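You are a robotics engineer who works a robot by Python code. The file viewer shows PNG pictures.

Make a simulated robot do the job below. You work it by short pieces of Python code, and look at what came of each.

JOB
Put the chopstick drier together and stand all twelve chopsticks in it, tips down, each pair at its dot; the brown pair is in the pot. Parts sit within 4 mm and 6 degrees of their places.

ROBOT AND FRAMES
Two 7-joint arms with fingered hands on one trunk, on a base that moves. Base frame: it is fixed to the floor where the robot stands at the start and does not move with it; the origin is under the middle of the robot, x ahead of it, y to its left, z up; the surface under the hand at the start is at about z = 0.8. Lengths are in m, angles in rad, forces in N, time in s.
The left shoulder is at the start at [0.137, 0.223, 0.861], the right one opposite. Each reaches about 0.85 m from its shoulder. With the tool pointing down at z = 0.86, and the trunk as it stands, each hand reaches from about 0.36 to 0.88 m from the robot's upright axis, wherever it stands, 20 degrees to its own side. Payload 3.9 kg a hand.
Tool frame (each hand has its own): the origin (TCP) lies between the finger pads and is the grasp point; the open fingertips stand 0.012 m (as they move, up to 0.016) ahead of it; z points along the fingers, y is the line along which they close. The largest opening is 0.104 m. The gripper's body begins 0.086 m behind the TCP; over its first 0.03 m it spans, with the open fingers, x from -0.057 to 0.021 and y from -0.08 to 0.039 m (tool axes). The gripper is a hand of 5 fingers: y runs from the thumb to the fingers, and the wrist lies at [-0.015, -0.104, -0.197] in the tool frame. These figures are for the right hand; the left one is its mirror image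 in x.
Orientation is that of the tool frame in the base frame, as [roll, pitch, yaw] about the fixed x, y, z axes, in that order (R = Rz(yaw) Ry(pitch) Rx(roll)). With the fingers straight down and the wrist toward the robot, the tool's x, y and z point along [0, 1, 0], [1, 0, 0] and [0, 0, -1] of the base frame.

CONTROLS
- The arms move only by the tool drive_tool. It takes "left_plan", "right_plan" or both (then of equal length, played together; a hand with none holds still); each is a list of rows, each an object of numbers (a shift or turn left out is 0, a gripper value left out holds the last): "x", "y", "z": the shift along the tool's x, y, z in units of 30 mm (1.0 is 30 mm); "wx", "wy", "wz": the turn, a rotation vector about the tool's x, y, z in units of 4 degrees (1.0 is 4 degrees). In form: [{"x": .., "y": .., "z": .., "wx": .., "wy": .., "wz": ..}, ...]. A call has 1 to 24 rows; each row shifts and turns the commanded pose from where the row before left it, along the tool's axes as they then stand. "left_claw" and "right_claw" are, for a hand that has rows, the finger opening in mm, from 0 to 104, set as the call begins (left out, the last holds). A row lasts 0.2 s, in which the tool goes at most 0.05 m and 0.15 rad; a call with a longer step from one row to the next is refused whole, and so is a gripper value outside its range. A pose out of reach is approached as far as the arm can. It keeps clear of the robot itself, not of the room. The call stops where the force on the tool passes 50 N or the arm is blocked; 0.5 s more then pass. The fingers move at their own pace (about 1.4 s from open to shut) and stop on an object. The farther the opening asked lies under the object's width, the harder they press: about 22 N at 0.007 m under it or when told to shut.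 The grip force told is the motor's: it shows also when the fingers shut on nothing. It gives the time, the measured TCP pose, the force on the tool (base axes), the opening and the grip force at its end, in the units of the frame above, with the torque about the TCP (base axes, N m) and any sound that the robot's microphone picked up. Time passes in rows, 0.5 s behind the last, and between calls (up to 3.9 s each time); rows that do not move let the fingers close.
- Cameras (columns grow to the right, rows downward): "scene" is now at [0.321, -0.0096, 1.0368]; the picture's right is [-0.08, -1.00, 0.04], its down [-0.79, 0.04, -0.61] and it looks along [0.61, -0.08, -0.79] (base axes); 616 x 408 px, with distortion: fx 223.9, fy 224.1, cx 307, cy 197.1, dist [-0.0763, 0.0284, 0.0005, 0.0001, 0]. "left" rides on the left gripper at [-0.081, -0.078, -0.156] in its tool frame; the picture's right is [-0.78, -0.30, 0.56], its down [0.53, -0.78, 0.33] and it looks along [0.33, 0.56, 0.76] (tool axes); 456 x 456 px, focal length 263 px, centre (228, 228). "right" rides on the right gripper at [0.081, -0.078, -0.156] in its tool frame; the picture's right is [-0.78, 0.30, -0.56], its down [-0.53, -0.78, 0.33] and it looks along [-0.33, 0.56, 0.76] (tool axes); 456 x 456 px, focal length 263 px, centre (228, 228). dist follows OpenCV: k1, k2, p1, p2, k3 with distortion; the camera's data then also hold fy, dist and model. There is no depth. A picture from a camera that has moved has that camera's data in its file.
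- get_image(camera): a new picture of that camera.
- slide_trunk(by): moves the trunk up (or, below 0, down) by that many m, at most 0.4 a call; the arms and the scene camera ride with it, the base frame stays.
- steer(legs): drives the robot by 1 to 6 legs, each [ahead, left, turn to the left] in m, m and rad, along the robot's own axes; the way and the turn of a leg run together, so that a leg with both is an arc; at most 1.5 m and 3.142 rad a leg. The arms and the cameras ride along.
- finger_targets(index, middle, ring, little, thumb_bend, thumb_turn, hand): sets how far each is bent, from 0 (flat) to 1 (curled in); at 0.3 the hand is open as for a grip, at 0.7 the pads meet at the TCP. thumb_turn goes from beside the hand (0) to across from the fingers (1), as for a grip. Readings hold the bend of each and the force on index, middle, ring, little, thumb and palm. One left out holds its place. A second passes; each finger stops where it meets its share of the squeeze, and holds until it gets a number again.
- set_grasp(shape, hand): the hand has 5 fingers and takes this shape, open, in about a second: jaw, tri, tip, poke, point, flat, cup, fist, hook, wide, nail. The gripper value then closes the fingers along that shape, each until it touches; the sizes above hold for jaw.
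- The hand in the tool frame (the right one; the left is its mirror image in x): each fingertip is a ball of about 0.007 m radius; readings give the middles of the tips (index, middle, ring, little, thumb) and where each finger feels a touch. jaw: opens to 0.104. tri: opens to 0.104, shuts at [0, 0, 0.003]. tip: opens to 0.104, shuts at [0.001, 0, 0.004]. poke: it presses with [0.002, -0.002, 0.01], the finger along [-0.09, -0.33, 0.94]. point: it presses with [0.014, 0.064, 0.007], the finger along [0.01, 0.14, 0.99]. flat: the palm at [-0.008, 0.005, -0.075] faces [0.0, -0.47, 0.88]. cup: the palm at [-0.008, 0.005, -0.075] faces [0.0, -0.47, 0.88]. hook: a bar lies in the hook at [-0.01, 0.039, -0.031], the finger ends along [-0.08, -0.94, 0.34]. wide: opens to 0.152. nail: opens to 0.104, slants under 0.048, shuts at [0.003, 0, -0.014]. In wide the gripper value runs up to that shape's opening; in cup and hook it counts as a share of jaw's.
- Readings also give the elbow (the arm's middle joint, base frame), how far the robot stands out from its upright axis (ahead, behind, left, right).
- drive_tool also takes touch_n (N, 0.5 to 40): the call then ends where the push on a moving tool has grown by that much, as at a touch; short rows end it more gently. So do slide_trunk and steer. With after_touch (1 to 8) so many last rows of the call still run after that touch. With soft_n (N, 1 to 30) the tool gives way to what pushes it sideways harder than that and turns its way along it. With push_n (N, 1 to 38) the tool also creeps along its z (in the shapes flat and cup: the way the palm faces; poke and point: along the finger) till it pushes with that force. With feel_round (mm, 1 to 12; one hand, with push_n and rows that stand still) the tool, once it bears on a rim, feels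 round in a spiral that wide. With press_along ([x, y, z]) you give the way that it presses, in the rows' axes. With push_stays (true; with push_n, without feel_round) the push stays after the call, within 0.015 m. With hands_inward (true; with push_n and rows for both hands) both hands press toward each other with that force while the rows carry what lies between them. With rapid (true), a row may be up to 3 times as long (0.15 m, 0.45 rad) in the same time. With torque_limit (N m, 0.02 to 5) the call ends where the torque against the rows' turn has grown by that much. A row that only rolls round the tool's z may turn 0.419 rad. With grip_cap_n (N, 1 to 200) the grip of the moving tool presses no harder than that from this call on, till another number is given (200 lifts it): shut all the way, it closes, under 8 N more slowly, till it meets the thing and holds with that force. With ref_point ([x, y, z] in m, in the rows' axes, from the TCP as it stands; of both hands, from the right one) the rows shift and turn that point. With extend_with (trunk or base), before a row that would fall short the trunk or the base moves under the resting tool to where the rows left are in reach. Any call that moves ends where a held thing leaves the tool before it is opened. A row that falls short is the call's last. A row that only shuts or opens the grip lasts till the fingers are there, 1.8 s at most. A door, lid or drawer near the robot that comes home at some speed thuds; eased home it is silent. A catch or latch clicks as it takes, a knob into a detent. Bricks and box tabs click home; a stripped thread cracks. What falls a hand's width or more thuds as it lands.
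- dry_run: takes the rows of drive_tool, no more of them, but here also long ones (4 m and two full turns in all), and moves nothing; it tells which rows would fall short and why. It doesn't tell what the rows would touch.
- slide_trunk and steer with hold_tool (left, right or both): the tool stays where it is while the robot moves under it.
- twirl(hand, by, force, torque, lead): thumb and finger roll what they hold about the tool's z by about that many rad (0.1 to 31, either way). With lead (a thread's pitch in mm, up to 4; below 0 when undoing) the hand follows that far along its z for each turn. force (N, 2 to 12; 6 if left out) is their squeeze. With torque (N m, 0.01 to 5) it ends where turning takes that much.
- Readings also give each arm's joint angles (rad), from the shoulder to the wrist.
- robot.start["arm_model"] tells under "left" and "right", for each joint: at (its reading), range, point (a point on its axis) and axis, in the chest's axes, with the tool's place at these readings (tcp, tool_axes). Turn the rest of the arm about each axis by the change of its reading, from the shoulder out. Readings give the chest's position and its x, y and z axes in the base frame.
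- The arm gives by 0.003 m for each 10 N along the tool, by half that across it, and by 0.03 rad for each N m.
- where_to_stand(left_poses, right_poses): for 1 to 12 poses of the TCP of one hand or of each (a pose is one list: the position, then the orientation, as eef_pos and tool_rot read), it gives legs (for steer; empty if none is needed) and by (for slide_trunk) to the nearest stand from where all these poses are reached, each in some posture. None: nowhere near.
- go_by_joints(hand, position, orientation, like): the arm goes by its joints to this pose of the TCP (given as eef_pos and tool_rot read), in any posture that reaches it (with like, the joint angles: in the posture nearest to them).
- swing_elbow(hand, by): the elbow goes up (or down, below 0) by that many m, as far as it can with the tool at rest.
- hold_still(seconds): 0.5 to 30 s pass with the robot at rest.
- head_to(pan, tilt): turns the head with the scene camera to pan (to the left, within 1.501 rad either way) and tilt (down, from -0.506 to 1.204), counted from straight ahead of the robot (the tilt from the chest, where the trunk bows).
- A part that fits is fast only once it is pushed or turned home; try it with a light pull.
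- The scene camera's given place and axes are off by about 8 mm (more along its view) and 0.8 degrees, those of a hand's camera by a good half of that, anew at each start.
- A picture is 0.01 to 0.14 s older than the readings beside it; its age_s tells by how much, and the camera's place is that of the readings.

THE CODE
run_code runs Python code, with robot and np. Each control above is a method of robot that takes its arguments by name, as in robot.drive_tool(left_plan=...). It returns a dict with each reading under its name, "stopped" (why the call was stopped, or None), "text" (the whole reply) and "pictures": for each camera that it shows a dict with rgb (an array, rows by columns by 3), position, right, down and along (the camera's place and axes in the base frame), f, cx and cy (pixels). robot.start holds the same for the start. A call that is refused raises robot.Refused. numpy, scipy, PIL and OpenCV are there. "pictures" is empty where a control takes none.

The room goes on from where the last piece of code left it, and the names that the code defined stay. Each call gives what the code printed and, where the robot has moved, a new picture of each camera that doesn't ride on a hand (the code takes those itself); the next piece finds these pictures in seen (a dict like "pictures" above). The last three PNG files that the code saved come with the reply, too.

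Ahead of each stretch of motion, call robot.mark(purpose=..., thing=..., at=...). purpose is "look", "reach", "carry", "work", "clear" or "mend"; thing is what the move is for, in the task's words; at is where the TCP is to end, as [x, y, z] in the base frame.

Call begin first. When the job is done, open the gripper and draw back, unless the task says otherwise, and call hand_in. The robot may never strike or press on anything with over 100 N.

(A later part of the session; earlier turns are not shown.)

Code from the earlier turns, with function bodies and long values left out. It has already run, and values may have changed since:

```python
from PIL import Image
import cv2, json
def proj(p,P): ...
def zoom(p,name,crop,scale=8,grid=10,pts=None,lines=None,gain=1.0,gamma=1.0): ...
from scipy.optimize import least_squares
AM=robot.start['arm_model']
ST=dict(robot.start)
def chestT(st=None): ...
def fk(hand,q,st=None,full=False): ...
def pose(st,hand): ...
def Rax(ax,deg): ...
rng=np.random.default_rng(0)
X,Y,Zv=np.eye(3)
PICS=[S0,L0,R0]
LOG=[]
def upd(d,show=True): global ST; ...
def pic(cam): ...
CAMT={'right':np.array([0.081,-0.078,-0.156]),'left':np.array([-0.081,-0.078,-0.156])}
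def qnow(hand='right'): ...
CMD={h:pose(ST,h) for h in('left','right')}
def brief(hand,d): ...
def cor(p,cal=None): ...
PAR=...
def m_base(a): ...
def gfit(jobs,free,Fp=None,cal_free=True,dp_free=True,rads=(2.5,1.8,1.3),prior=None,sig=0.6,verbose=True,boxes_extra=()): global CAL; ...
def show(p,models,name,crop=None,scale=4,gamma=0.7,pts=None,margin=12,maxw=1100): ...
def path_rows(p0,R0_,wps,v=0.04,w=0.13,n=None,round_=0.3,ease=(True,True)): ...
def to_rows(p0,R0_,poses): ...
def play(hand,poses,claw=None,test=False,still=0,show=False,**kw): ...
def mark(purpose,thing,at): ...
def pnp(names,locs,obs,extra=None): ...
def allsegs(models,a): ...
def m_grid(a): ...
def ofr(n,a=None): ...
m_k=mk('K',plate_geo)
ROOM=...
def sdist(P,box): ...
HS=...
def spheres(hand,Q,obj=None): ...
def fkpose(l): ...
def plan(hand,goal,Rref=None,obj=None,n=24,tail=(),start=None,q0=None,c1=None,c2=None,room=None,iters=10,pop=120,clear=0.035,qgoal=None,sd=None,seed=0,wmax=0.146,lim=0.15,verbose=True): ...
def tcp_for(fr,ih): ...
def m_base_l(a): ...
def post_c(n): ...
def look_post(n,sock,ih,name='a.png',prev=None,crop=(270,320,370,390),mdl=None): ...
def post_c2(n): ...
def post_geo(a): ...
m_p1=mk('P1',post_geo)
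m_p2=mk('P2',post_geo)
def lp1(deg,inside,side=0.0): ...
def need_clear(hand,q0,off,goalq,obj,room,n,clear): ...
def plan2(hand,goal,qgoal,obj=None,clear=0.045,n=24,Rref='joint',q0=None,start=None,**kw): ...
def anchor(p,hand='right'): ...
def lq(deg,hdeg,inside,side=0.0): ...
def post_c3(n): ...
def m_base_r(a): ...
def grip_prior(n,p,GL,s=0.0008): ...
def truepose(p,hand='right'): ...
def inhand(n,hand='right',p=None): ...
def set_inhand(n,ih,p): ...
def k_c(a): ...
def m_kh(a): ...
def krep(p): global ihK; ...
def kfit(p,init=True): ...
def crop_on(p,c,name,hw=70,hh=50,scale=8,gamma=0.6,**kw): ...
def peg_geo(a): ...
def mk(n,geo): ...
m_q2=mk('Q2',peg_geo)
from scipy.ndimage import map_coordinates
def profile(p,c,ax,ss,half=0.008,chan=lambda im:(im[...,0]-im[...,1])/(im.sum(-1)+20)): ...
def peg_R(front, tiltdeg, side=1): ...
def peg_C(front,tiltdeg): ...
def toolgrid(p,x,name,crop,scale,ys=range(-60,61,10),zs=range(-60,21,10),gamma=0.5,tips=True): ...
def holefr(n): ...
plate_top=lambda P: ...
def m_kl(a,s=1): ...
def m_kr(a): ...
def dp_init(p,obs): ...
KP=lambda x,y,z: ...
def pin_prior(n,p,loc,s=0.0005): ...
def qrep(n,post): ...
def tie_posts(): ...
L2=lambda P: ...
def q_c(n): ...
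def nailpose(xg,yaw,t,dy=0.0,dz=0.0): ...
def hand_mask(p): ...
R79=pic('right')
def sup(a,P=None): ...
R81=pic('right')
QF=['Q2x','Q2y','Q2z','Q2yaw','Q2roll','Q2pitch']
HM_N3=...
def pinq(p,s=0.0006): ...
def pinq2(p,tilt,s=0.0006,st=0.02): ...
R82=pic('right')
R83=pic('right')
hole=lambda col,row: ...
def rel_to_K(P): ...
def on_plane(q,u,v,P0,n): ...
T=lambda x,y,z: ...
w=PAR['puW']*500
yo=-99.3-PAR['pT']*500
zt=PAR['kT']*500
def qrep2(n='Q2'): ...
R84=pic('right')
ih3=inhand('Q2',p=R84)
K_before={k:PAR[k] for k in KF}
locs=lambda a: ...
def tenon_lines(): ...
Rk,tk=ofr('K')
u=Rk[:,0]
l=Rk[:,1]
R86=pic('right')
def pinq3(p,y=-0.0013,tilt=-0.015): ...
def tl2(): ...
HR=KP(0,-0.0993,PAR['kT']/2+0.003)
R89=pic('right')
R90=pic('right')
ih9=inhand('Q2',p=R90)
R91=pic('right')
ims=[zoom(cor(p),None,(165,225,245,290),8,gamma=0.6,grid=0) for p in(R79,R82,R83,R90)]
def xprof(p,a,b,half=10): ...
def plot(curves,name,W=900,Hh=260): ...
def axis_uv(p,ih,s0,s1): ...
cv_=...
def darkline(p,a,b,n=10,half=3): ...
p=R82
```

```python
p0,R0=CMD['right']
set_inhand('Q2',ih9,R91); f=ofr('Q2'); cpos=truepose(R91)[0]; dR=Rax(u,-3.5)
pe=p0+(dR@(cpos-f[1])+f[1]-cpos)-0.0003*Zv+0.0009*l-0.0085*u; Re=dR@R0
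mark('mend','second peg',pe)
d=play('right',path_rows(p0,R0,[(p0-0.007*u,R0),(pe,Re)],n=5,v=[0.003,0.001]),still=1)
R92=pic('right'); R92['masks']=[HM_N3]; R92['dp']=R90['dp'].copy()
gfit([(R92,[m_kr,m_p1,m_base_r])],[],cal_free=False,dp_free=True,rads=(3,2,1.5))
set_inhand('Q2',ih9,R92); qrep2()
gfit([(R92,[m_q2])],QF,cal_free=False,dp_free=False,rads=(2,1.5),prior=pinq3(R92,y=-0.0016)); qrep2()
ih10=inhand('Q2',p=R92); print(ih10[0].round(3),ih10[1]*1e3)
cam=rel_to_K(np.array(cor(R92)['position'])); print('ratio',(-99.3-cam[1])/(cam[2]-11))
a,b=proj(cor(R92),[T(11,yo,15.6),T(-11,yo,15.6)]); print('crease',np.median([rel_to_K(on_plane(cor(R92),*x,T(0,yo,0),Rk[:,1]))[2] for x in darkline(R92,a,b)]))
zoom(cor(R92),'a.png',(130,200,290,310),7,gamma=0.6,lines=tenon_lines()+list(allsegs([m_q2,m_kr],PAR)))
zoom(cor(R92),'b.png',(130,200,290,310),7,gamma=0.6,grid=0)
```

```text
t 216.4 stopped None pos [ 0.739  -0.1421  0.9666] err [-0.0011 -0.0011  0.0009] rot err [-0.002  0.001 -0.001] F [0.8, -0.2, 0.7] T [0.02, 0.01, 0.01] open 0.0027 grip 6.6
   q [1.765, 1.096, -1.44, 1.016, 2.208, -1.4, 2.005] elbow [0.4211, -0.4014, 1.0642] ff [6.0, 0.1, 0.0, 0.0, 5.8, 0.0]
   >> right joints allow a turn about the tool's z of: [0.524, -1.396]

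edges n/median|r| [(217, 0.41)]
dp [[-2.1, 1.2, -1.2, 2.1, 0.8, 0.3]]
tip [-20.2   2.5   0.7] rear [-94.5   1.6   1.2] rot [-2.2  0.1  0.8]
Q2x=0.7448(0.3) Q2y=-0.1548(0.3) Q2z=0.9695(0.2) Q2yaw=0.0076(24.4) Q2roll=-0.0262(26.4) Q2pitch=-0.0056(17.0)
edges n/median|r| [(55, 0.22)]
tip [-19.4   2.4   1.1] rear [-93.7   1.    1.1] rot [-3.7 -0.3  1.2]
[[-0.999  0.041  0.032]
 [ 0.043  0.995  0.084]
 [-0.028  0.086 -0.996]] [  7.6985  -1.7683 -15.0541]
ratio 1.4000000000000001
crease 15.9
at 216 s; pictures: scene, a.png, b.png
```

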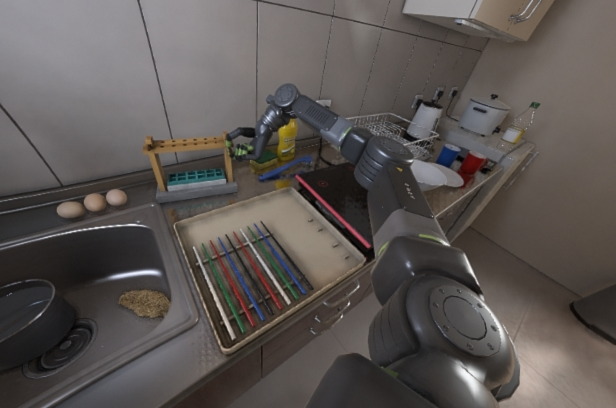

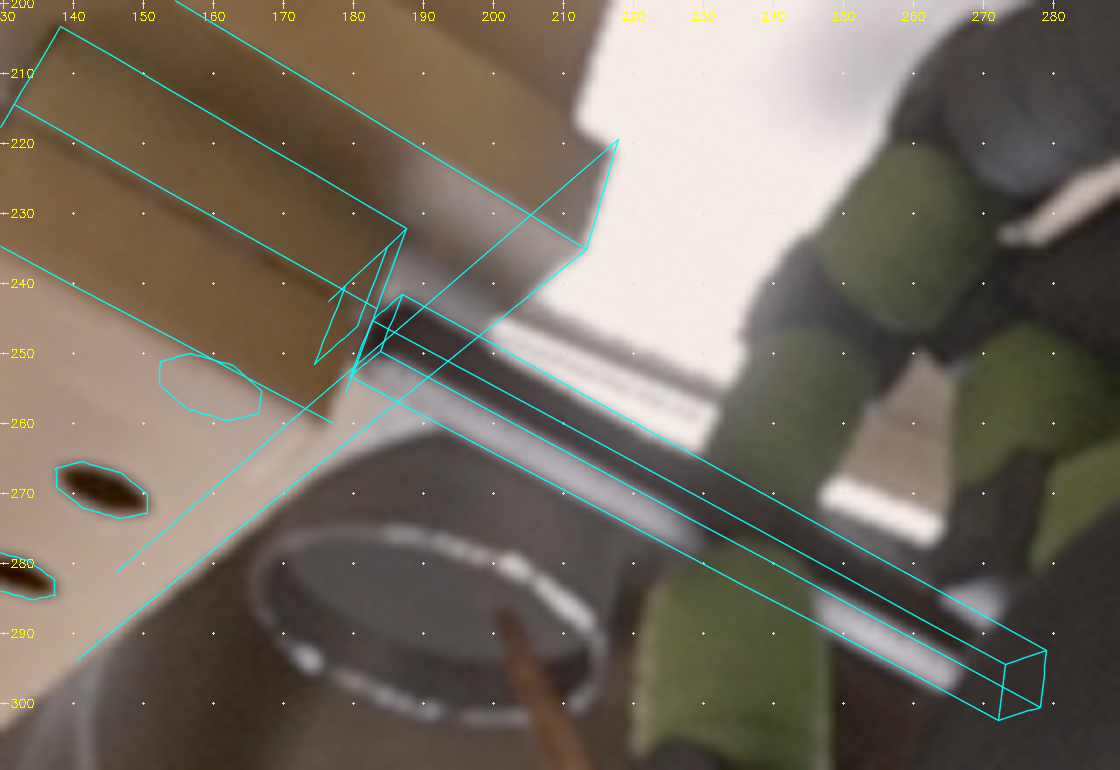

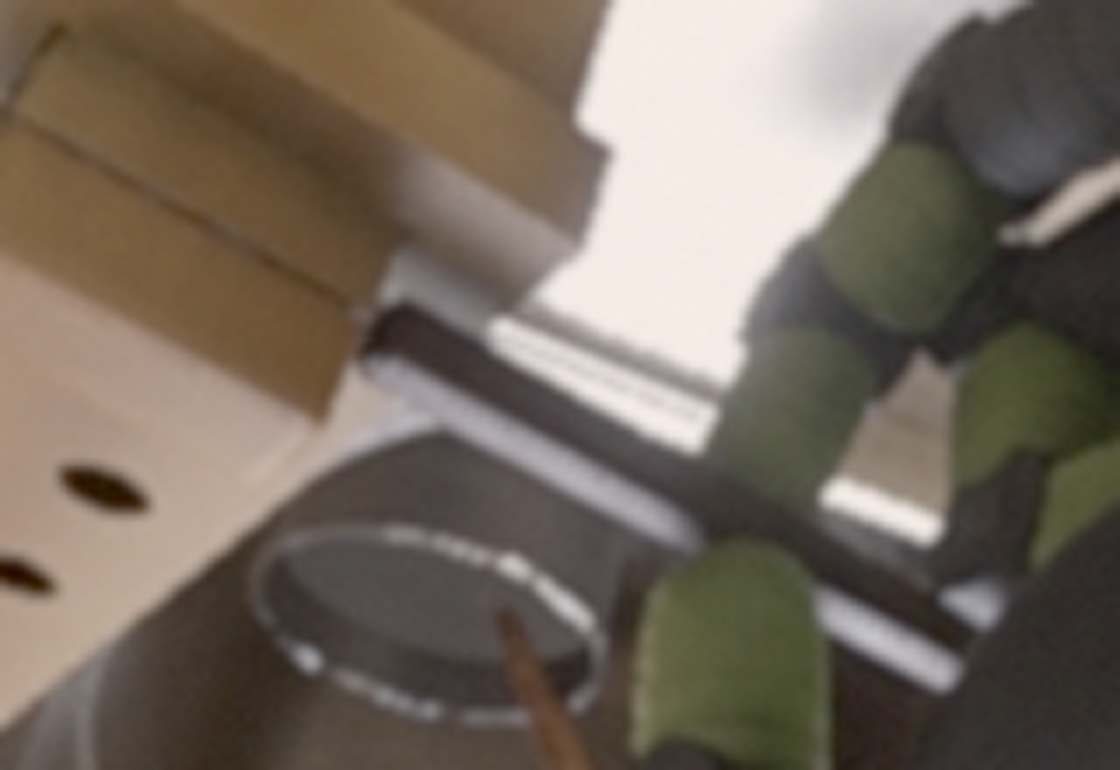

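```python
p0,R0=CMD['right']; sh=-0.0005*Zv+0.00025*l
mark('work','second peg',p0+0.025*u)
d=play('right',[(p0+s*1e-3*u+sh,R0) for s in(0.5,1.8,3.4,5,6.5,7.5)],touch_n=1.5)
print(ST['right_touch'])
R93=pic('right'); R93['masks']=[HM_N3]; R93['dp']=R92['dp'].copy()
show(R93,[m_kr,m_base_r,m_p1],'a.png',(60,30,330,330),3)
zoom(cor(R93),'b.png',(130,200,290,310),7,gamma=0.6)
```

```text
t 217.9 stopped None pos [ 0.7464 -0.1415  0.966 ] err [-0.0012 -0.0002  0.0008] rot err [-0.001  0.002  0.002] F [-0.4, 0.2, 0.1] T [0.01, -0.02, -0.01] open 0.0027 grip 6.6
   q [1.763, 1.07, -1.435, 0.962, 2.208, -1.417, 1.984] elbow [0.4278, -0.3942, 1.06] ff [5.8, 0.0, 0.1, 0.1, 5.9, 0.0]
   >> right joints allow a turn about the tool's z of: [0.349, -1.396]
[[0.0042, 0.002, -0.0138], None, None, None, [0.0019, -0.005, -0.0142]]
at 218 s; pictures: scene, a.png, b.png
```

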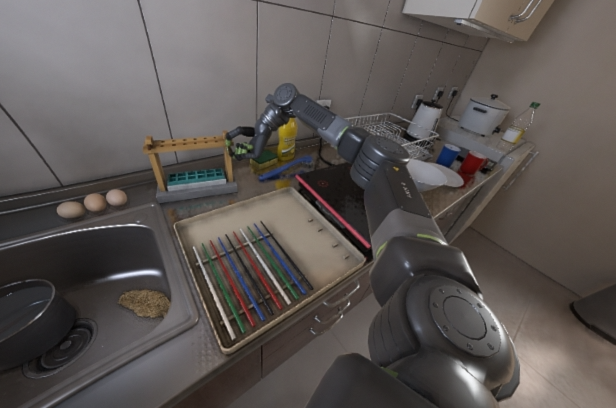

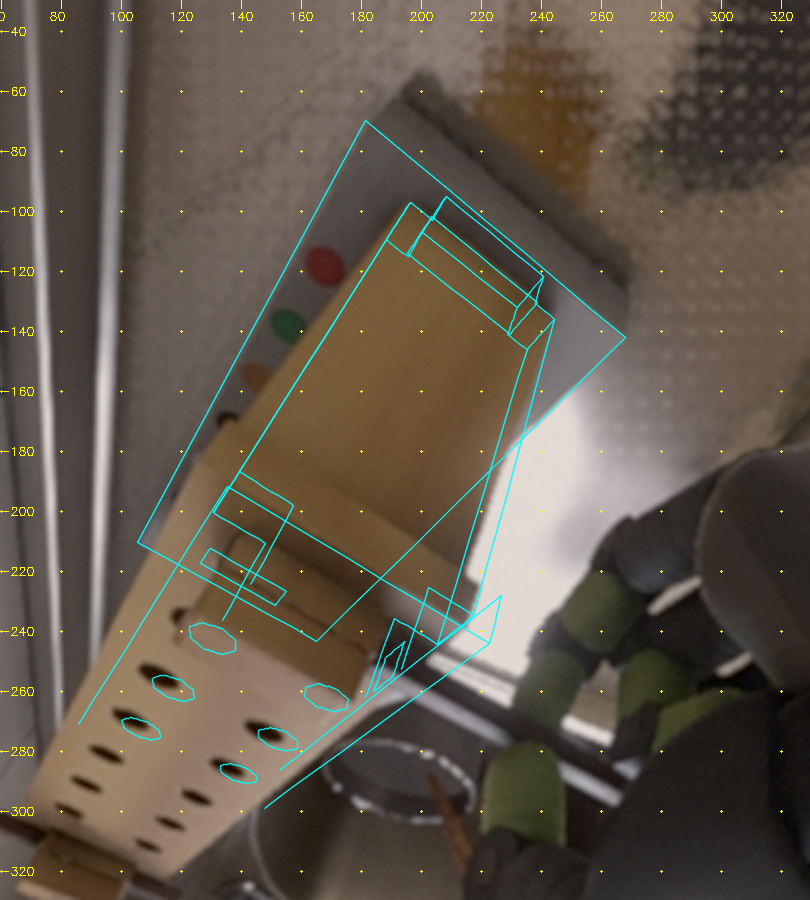

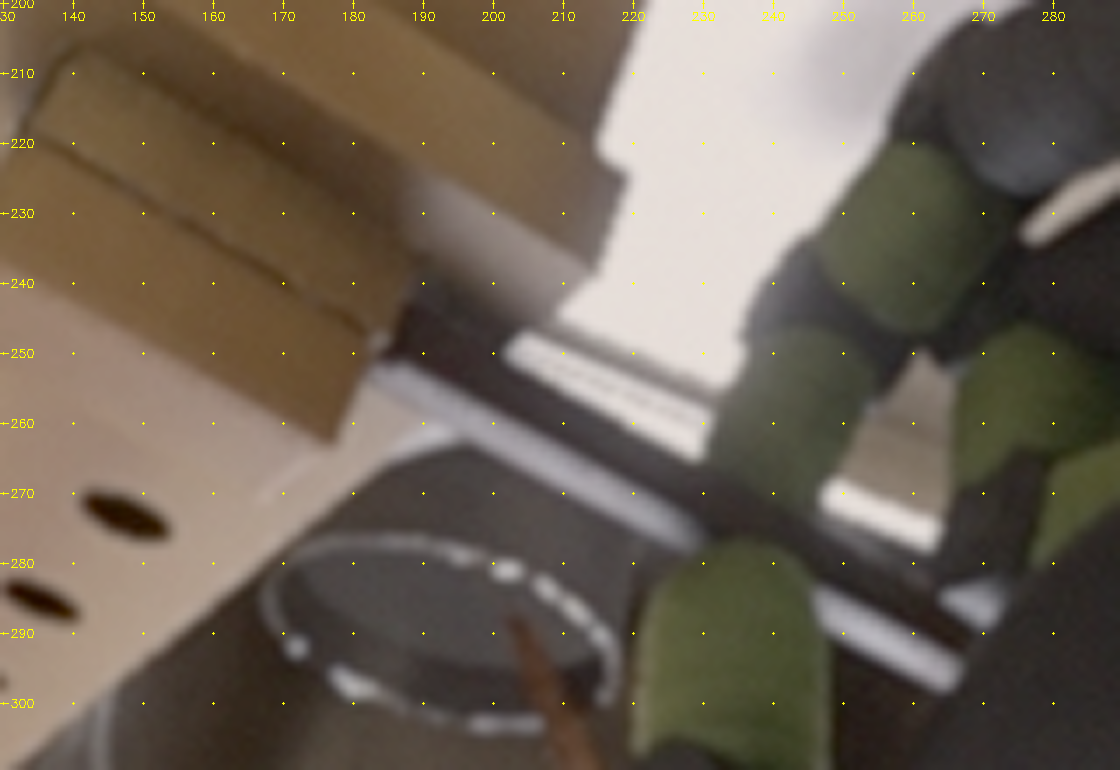

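```python
pL,RL=pose(ST,'left'); print(pL,RL.round(2),qnow('left'),ST['left_elbow'],CMD['left'][0], ST['left_opening'])
Rc,tc=chestT(); print('shoulder',Rc@np.array(AM['left']['point'][1])+tc, AM['left']['range'])
print(CAMT, HS)
L2=pic('left'); Image.fromarray(L2['rgb']).resize((912,912)).save('a.png')
```

```text
[0.4027 0.3182 1.2554] [[-0.41  0.91 -0.  ]
 [ 0.91  0.41  0.  ]
 [ 0.    0.   -1.  ]] [ 2.323  0.459 -1.075  1.295  1.377 -2.005  0.78 ] [0.1398, 0.4166, 1.2298] [0.3889 0.4098 1.2548] 0.1036
shoulder [-0.0324  0.1955  1.0537] [[-1.15192, 2.96706], [-0.40143, 2.56563], [-2.56563, 2.56563], [0.03491, 2.51327], [-2.86234, 2.86234], [-2.00713, 2.00713], [-3.00197, 3.00197]]
{'right': array([ 0.081, -0.078, -0.156]), 'left': array([-0.081, -0.078, -0.156])} [[ 0.     0.     0.     0.016]
 [ 0.     0.025 -0.03   0.018]
 [ 0.    -0.03  -0.03   0.016]
 [-0.035  0.025 -0.04   0.02 ]
 [-0.017  0.02  -0.08   0.04 ]
 [ 0.    -0.045 -0.07   0.024]
 [-0.015 -0.02  -0.12   0.04 ]
 [-0.015 -0.06  -0.15   0.04 ]
 [ 0.081 -0.078 -0.156  0.03 ]
 [ 0.04  -0.085 -0.17   0.02 ]]
at 218 s; pictures: a.png
```

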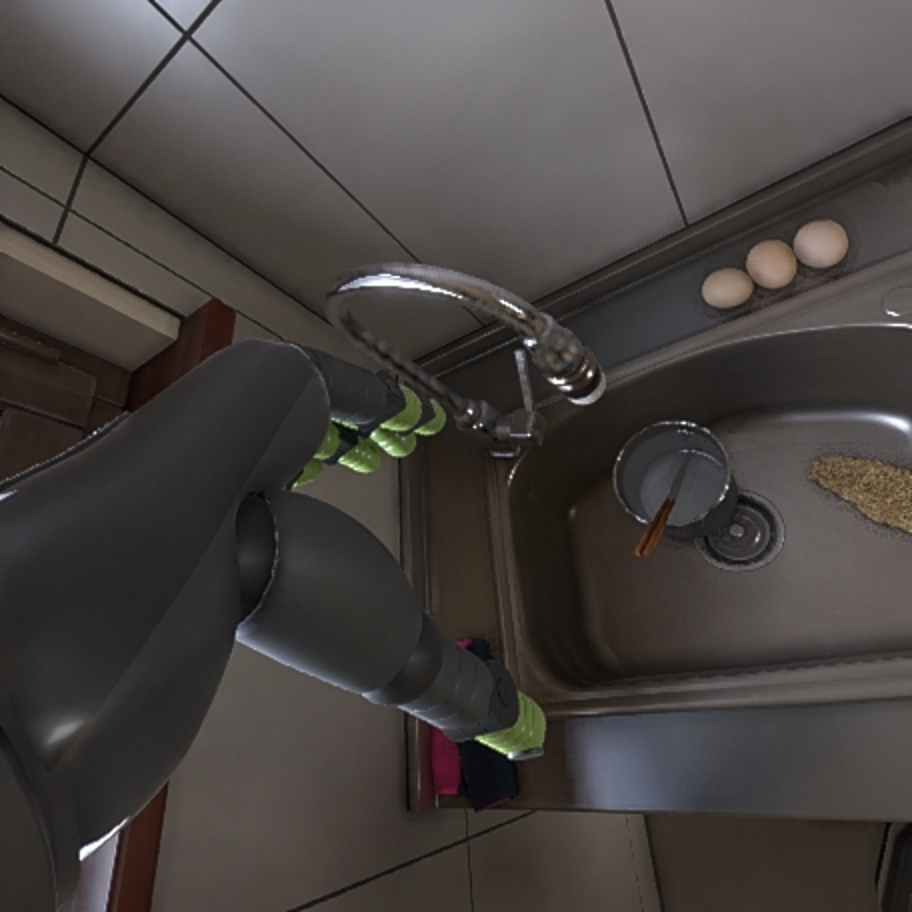

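```python
CMD['left']=pose(ST,'left')
RcL=np.array([L2['right'],L2['down'],L2['along']]).T; MNT_RL=RL.T@RcL; print(MNT_RL.round(2))
tgt=HR-0.016*u; qL0=qnow('left'); rgL=np.array(AM['left']['range'])
SR,_=spheres('right',qnow('right')[None]); SR=SR[0]
def evalL(q):
    p,R=fk('left',q); c=p+R@CAMT['left']; v=(R@MNT_RL).T@(tgt-c); uv=228+263*v[:2]/v[2]
    S,_=spheres('left',q[None]); S=S[0]
    D=min((sdist(S[:,:3],b)-S[:,3]).min() for b in ROOM.values())
    D2=(np.linalg.norm(S[:,None,:3]-SR[None,:,:3],axis=2)-S[:,None,3]-SR[None,:,3]).min()
    dv=Rk.T@(c-tgt); return p,R,c,uv,D,D2,dv,v[2]
def costL(q):
    p,R,c,uv,D,D2,dv,dz=evalL(q); dist=np.linalg.norm(dv); n=dv/dist
    return np.concatenate([0.15*(q-qL0),[8*max(dist-0.22,0),(uv[0]-330)/150,(uv[1]-150)/150,40*max(0.08-D,0),40*max(0.08-D2,0),5*max(0.45-n[1],0),5*max(0.5-n[2],0),5*max(n[0]+0.5,0)],10*np.maximum(0.25-(q-rgL[:,0]),0),10*np.maximum(0.25-(rgL[:,1]-q),0),[10*max(0.55-q[3],0)]])
res=[]
for k in range(12):
    q0=np.clip(qL0+rng.normal(0,0.5,7)*(k>0),rgL[:,0]+.1,rgL[:,1]-.1)
    s=least_squares(costL,q0,max_nfev=80); res.append((s.cost,s.x))
res.sort(key=lambda a:a[0])
for cst,q in res[:4]:
    p,R,c,uv,D,D2,dv,dz=evalL(q); print(round(cst,2),q.round(2),'tcp',p.round(2),'z',R[:,2].round(2),'cam',c.round(2),uv.round(),round(D,3),round(D2,3),dv.round(3),'elbow',fk('left',q,full=True)[2][3].round(2))
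```

```text
[[-0.78  0.53  0.33]
 [-0.3  -0.78  0.55]
 [ 0.55  0.33  0.76]]
0.19 [ 1.74 -0.16 -1.54  1.02  1.38 -0.7   1.57] tcp [ 0.65 -0.07  0.93] z [ 0.11 -0.8  -0.59] cam [ 0.59 -0.01  1.11] [343. 143.] 0.08 0.095 [-0.209  0.137  0.139] elbow [0.29 0.26 1.05]
0.19 [ 1.74 -0.16 -1.54  1.02  1.38 -0.7   1.57] tcp [ 0.65 -0.07  0.93] z [ 0.11 -0.8  -0.59] cam [ 0.59 -0.01  1.11] [343. 143.] 0.08 0.095 [-0.209  0.137  0.139] elbow [0.29 0.26 1.05]
0.19 [ 1.74 -0.16 -1.54  1.02  1.38 -0.7   1.57] tcp [ 0.65 -0.07  0.93] z [ 0.11 -0.8  -0.59] cam [ 0.59 -0.01  1.11] [343. 143.] 0.08 0.095 [-0.209  0.137  0.139] elbow [0.29 0.26 1.05]
0.19 [ 1.74 -0.16 -1.54  1.02  1.38 -0.7   1.57] tcp [ 0.65 -0.07  0.93] z [ 0.11 -0.8  -0.59] cam [ 0.59 -0.01  1.11] [343. 143.] 0.08 0.095 [-0.209  0.137  0.139] elbow [0.29 0.26 1.05]
at 218 s; pictures: none, as the robot has not moved
```

```python
qLg=res[0][1]; off=CMD['left'][0]-fk('left',qL0)[0]; print(off)
pg,Rg=fk('left',qLg)
roomL=dict(ROOM)
for i,s in enumerate(SR): roomL['ra%d'%i]=(np.eye(3),s[:3],np.full(3,s[3]))
psL=plan2('left',(pg,Rg),qLg,None,clear=0.07,n=20,room=roomL)
def play2(pl,pr,claws=(None,None),test=False,**kw):
    a={}
    for hand,ps,cl in(('left',pl,claws[0]),('right',pr,claws[1])):
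        a[hand+'_plan']=to_rows(*CMD[hand],ps)
        if cl is not None and not test: a[hand+'_claw']=float(cl)
    if test: print(robot.dry_run(**a)['text'][:600]); return
    d=robot.drive_tool(**a,**kw); upd(d,False)
    for hand,ps in(('left',pl),('right',pr)):
        CMD[hand]=ps[-1]; brief(hand,d)
        if d['stopped']: CMD[hand]=pose(ST,hand)
    return d
p0,R0=CMD['right']; psR=[(p0-s*1e-3*u,R0) for s in [2,5,7.5,8.5]+[8.5]*16]
play2(psL,psR,test=True)
```

```text
[ 0.0042  0.0001 -0.0019]
cost 1.06 {'err': 0.0, 'margin': 0.095, 'dp': 0.045, 'dw': 0.144, 'dq': 0.167, 'length': 0.568, 'turn': 1.564, 'clear': 0.073} q end [ 1.52 -0.2  -1.16  1.05  1.04 -0.93  1.48] x [ 0.22 -0.14 -0.18 -0.13  0.11  0.13 -0.4  -0.23  0.18  0.54]
   tcp [[0.42, 0.3, 1.24], [0.51, 0.22, 1.15], [0.55, 0.13, 1.08], [0.58, 0.05, 1.03], [0.61, -0.03, 0.97]] elbow z [1.21 1.13 1.07 1.02 0.99 0.98 0.99] [(0.077, 'spout', 'hand3', 4), (0.082, 'counter', 'hand3', 19), (0.094, 'arc', 'hand4', 4)]
every row is in reach
left fingertips at the last pose, as now bent (base frame): [[0.702, -0.054, 0.926], [0.697, -0.046, 0.912], [0.691, -0.033, 0.901], [0.681, -0.011, 0.901], [0.591, -0.085, 0.949]]
right fingertips at the last pose, as now bent (base frame): [[0.741, -0.156, 0.961], [0.726, -0.198, 0.977], [0.708, -0.203, 0.981], [0.696, -0.206, 0.983], [0.741, -0.156, 0.979]]
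at 218 s; pictures: scene
```

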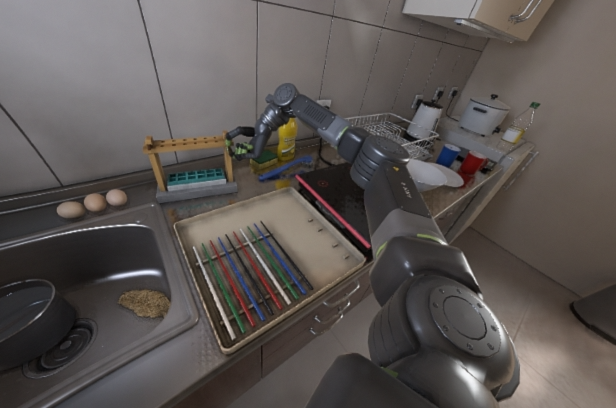

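```python
mark('look','hole in the right post',pg)
d=play2(psL,psR,claws=(30,None))
print(ST['chest position'],ST['right_touch'])
L3=pic('left'); R94=pic('right'); R94['masks']=[HM_N3]; R94['dp']=R92['dp'].copy()
Image.fromarray(L3['rgb']).resize((912,912),Image.BICUBIC).save('a.png')
crop_on(L3,tgt,'b.png',35,35,14,gamma=0.7)
zoom(cor(R94),'c.png',(130,200,290,310),7,gamma=0.6)
```

```text
t 223.1 stopped None pos [ 0.6461 -0.0647  0.9366] err [-0.0005  0.0013  0.0027] rot err [ 0.    -0.004 -0.002] F [-0.1, 0.4, 0.1] T [0.0, 0.0, 0.02] open 0.0297 grip 0.0
   q [1.672, -0.148, -1.426, 1.056, 1.269, -0.77, 1.567] elbow [0.2911, 0.2643, 1.0413] ff [0.0, 0.0, 0.1, 0.0, 0.0, 0.0]
   >> left joints allow a turn about the tool's z of: [0.524, -0.698]
   >> right joints allow a turn about the tool's z of: [0.524, -1.222]
t 223.1 stopped None pos [ 0.7395 -0.1412  0.965 ] err [ 0.0004 -0.0006 -0.0002] rot err [-0.003  0.002 -0.   ] F [-0.4, -1.1, 0.3] T [-0.02, -0.01, -0.03] open 0.0026 grip 7.5
   q [1.756, 1.1, -1.436, 1.028, 2.206, -1.393, 2.011] elbow [0.4176, -0.3983, 1.0608] ff [5.5, 0.0, 0.0, 0.0, 5.6, 0.0]
   >> left joints allow a turn about the tool's z of: [0.524, -0.698]
   >> right joints allow a turn about the tool's z of: [0.524, -1.222]
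[0.028, -0.025, 1.0614] [[0.0041, 0.0022, -0.014], None, None, None, [0.0047, -0.0046, -0.0152]]
at 223 s; pictures: scene, a.png, b.png, c.png
```

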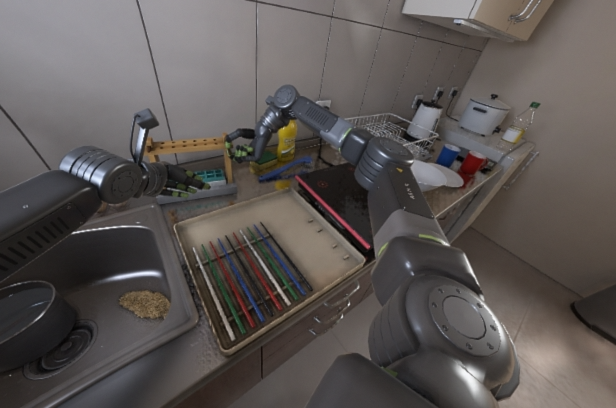

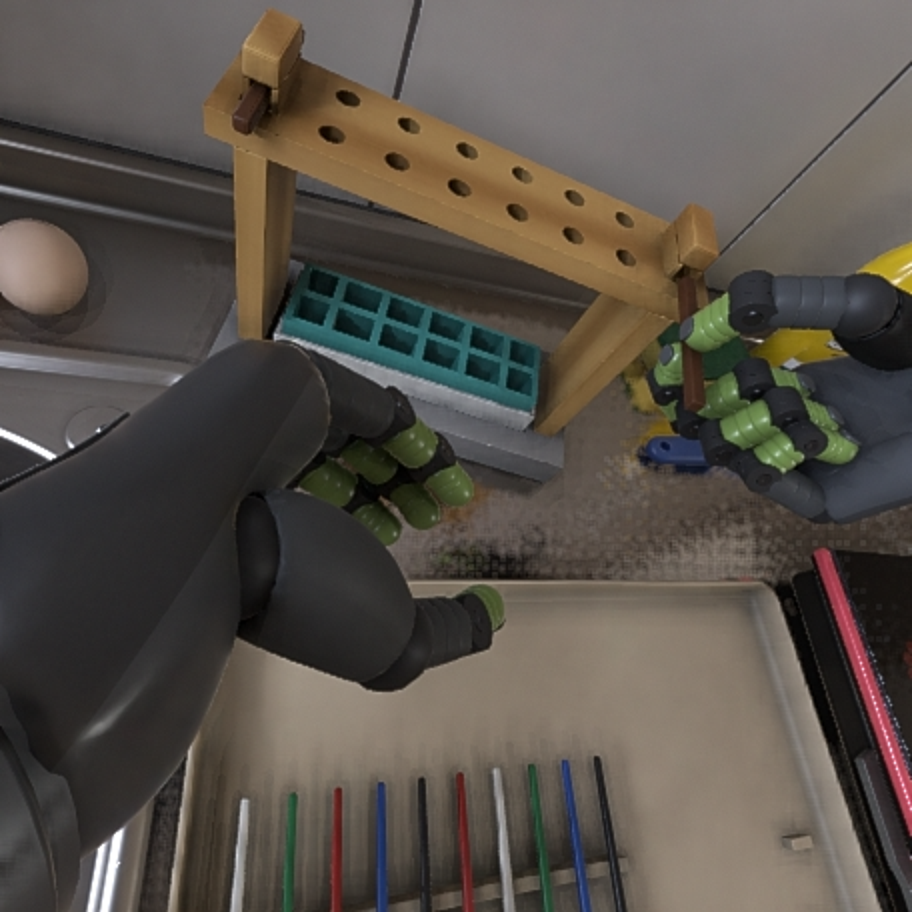

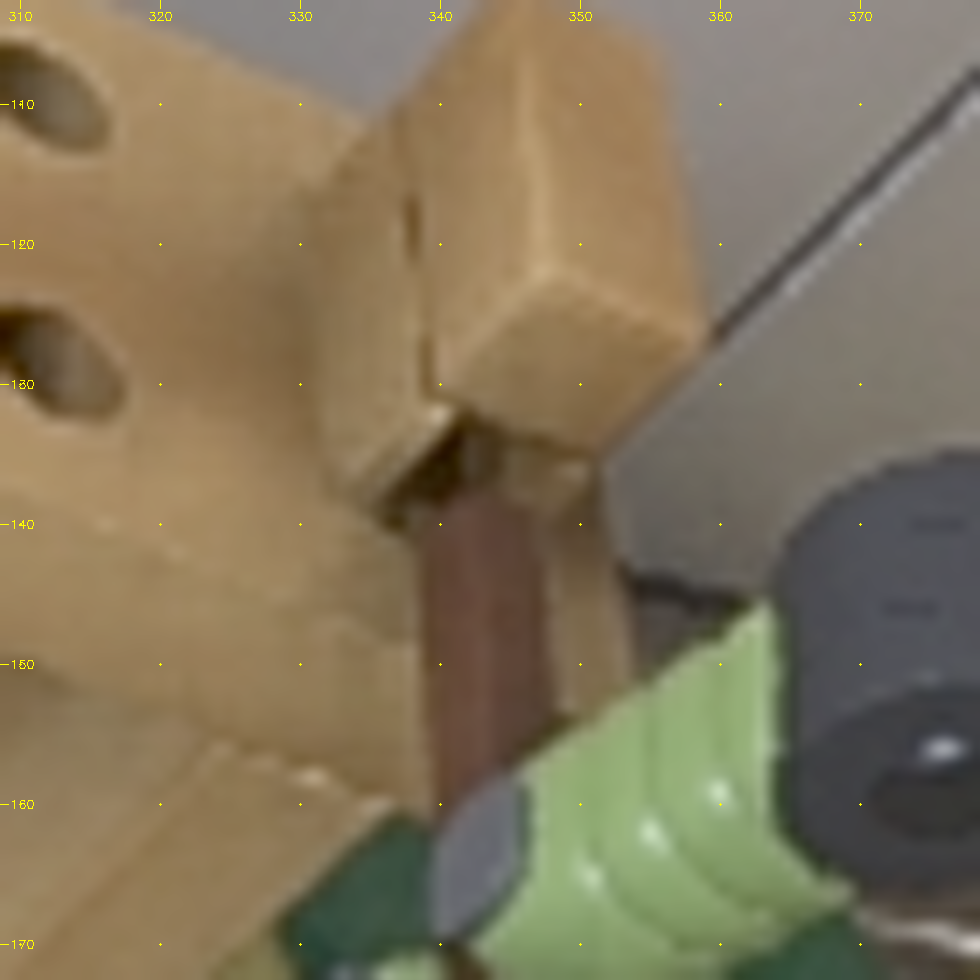

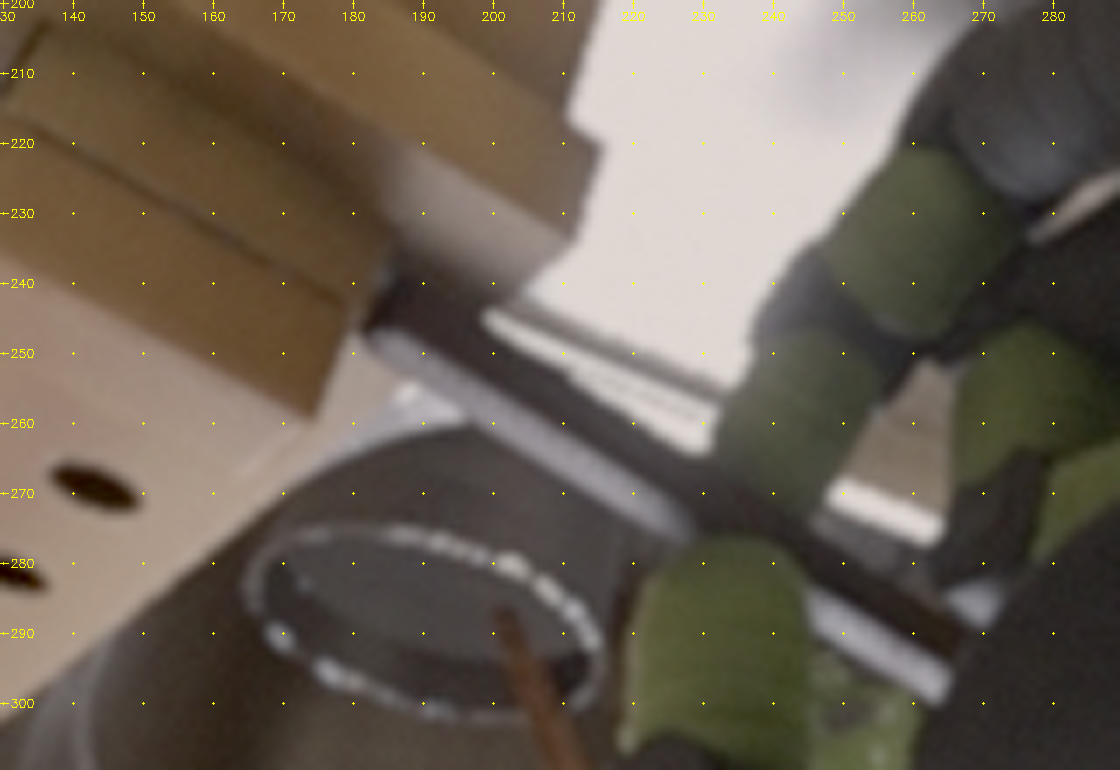

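```python
L3['masks']=[[(0,228),(110,172),(160,168),(205,190),(240,235),(240,270),(255,300),(250,325),(200,350),(120,325),(60,456),(0,456)],[(338,160),(365,134),(456,120),(456,265),(370,265),(322,195),(326,170)]]
show(L3,[m_k,m_kh,m_base,m_grid,m_p1,m_p2],'a.png',(90,0,380,250),4)
obs=[(hole(0,1),(174,49)),(hole(0,-1),(165.7,67)),(hole(5,1),(312.2,109.5)),(hole(5,-1),(313,128.5)),(hole(2,1),(233.3,75)),(hole(3,-1),(258.7,106))]
dp_init(L3,obs)
gfit([(L3,[m_k,m_kh,m_base,m_grid,m_p1,m_p2])],[],cal_free=False,dp_free=True,rads=(2.5,1.5,1.2))
gfit([(R94,[m_kr,m_p1,m_base_r])],[],cal_free=False,dp_free=True,rads=(3,2,1.5))
set_inhand('Q2',ih10,R94); qrep2()
show(L3,[m_k,m_kh,m_base,m_grid,m_p1,m_p2,m_q2],'b.png',(90,0,380,250),4)
zoom(cor(L3),'c.png',(105,10,165,75),15,gamma=0.7)
```

```text
[-1.5845 -1.0449  3.0047  2.0413 -1.1631 -2.3082]

edges n/median|r| [(606, 0.25)]
dp [[-2.0, -1.3, 2.4, 0.8, -3.7, -0.6]]

edges n/median|r| [(205, 0.35)]
dp [[-1.8, 3.3, -1.3, 4.2, 0.6, 0.4]]
tip [-20.3   2.6   0.8] rear [-94.6   1.2   0.7] rot [-3.6 -0.3  1.2]
at 223 s; pictures: a.png, b.png, c.png
```

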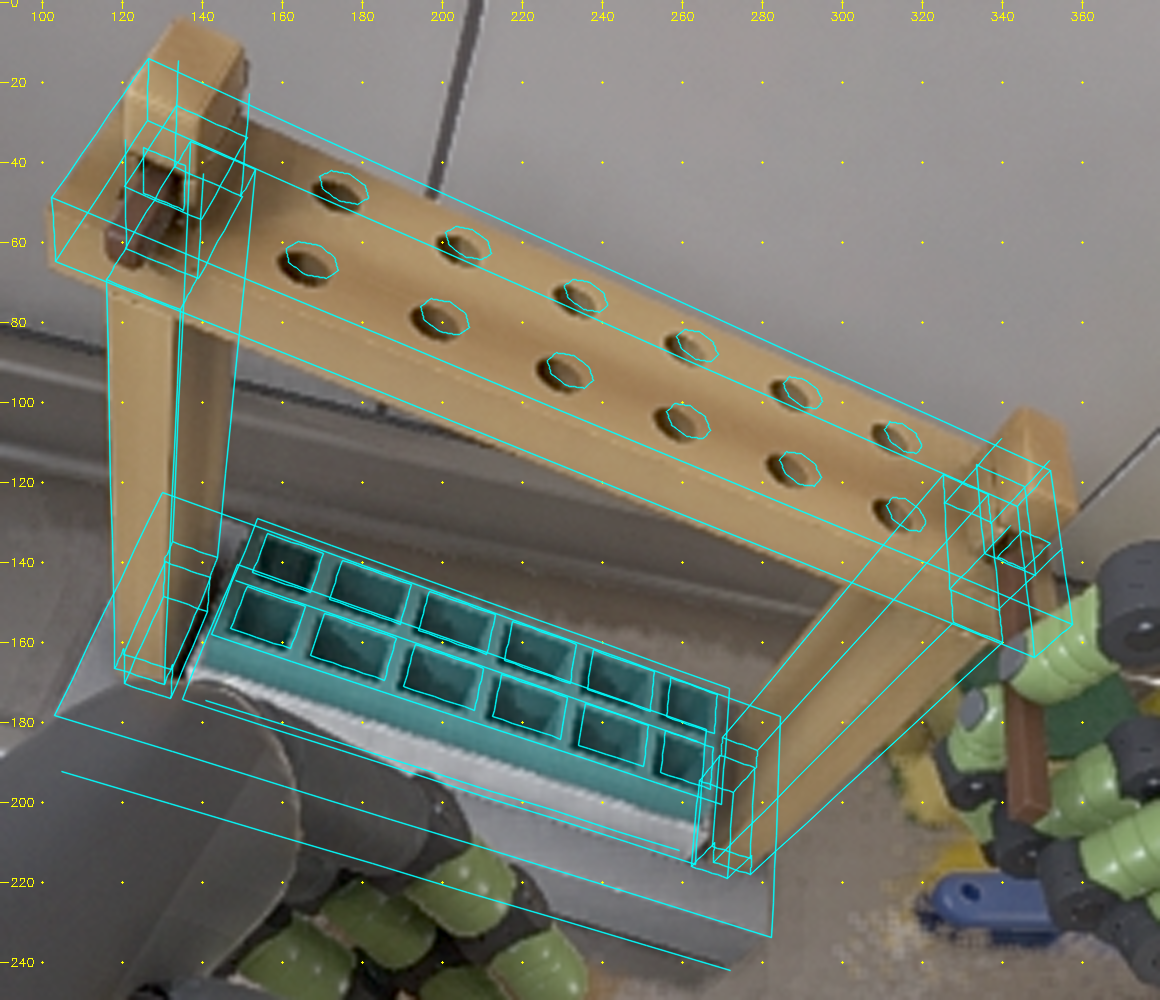

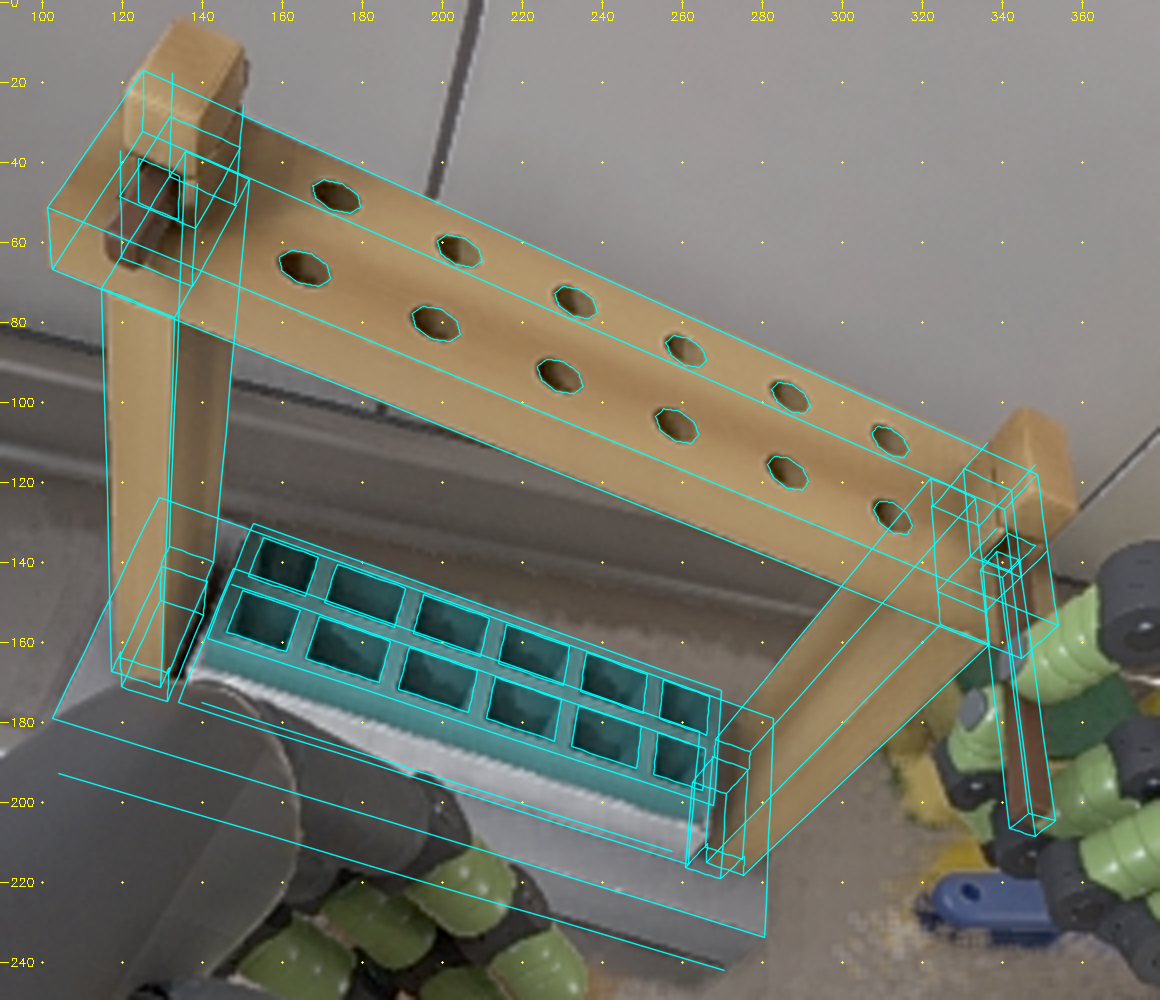

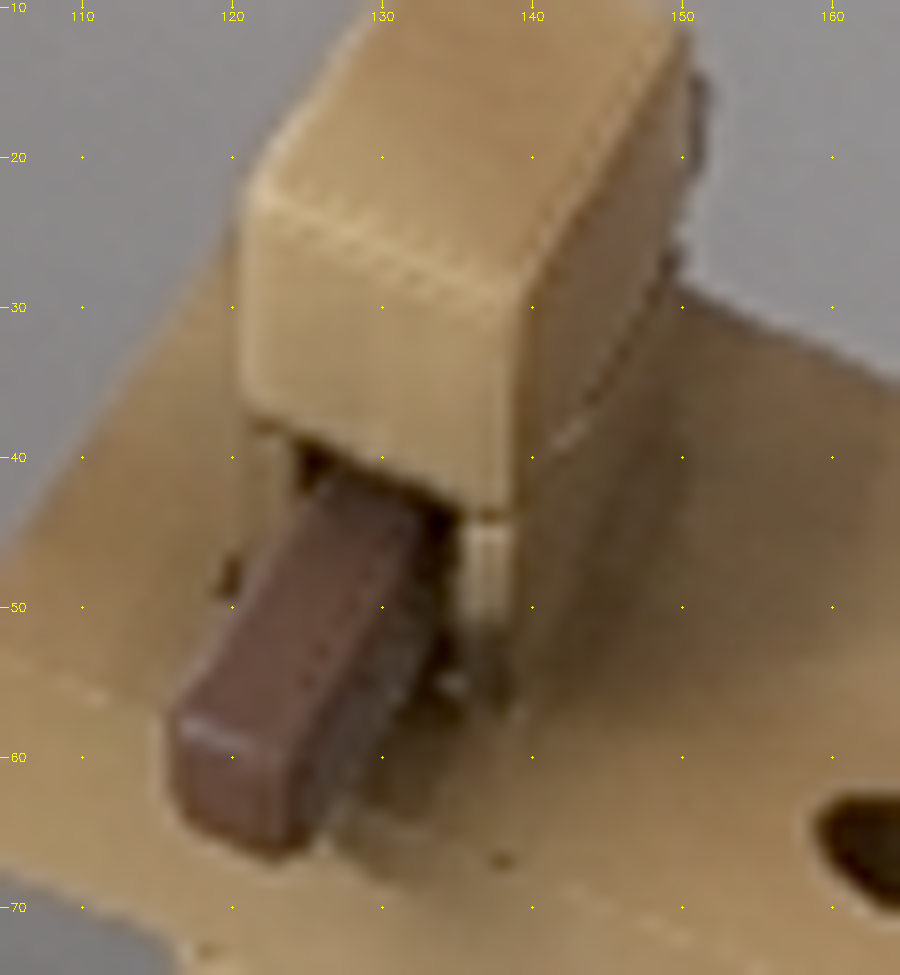

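```python
L3['masks']=[[(0,228),(110,172),(160,168),(205,190),(240,235),(240,270),(255,300),(250,325),(200,350),(120,325),(60,456),(0,456)],[(337,160),(365,134),(400,130),(400,170),(348,176),(337,174)]]
qlocs=lambda a:[ofr('Q2',a)[1]+s*PAR['qL']/2*ofr('Q2',a)[0][:,0] for s in(-1,1)]
f=ofr('Q2'); print(proj(cor(L3),qlocs(PAR)),proj(cor(R94),qlocs(PAR)))
pnp(QF,qlocs,[(0,(L3,342.5,141)),(1,(L3,346.8,202)),(0,(R94,184.5,243.5)),(1,(R94,274,301))])
gfit([(L3,[m_q2]),(R94,[m_q2])],QF,cal_free=False,dp_free=False,rads=(2,1.5,1.2)); qrep2()
ih11=inhand('Q2',p=R94); print(ih11[0].round(3),ih11[1]*1e3,ST['right_fingertips'][0],ST['right_fingertips'][4])
def mouth(y0=-98.8,hw=4.2,z0=zt+0.9,z1=zt+9.25): 
    P=[T(-w,y0-hw,z0),T(-w,y0+hw,z0),T(-w,y0+hw,z1),T(-w,y0-hw,z1)]; return [(P[i],P[(i+1)%4]) for i in range(4)]
zoom(cor(L3),'a.png',(320,115,375,215),10,gamma=0.7,lines=mouth()+list(allsegs([m_q2],PAR)))
zoom(cor(L3),'b.png',(325,120,360,155),28,gamma=0.7,lines=mouth(),grid=5)
zoom(cor(R94),'c.png',(150,210,290,310),7,gamma=0.6,lines=mouth()+list(allsegs([m_q2],PAR)))
```

```text
[[339.3735 140.7313]
 [347.537  205.7328]] [[183.2449 247.4306]
 [275.5784 297.4347]]
{'Q2x': 0.7448, 'Q2y': -0.1555, 'Q2z': 0.9702, 'Q2yaw': -0.0698, 'Q2roll': 0.0023, 'Q2pitch': 0.0331} res [-0.1  0.5  1.   0.6  0.3  0.5 -1.4 -0.5]
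Q2x=0.7455(0.2) Q2y=-0.1561(0.1) Q2z=0.9700(0.1) Q2yaw=-0.0662(3.9) Q2roll=0.0115(25.2) Q2pitch=0.0133(3.9)
edges n/median|r| [(49, 0.3), (52, 0.29)]
tip [-18.7  -1.4   1.1] rear [-92.9   2.1   2.1] rot [-3.   0.6 -2.6]
[[-0.999  0.023 -0.033]
 [ 0.02   0.995  0.097]
 [ 0.035  0.096 -0.995]] [  9.3842  -2.4114 -16.6607] [0.0048, 0.0066, -0.0138] [0.0043, -0.0109, -0.0155]
at 223 s; pictures: a.png, b.png, c.png
```

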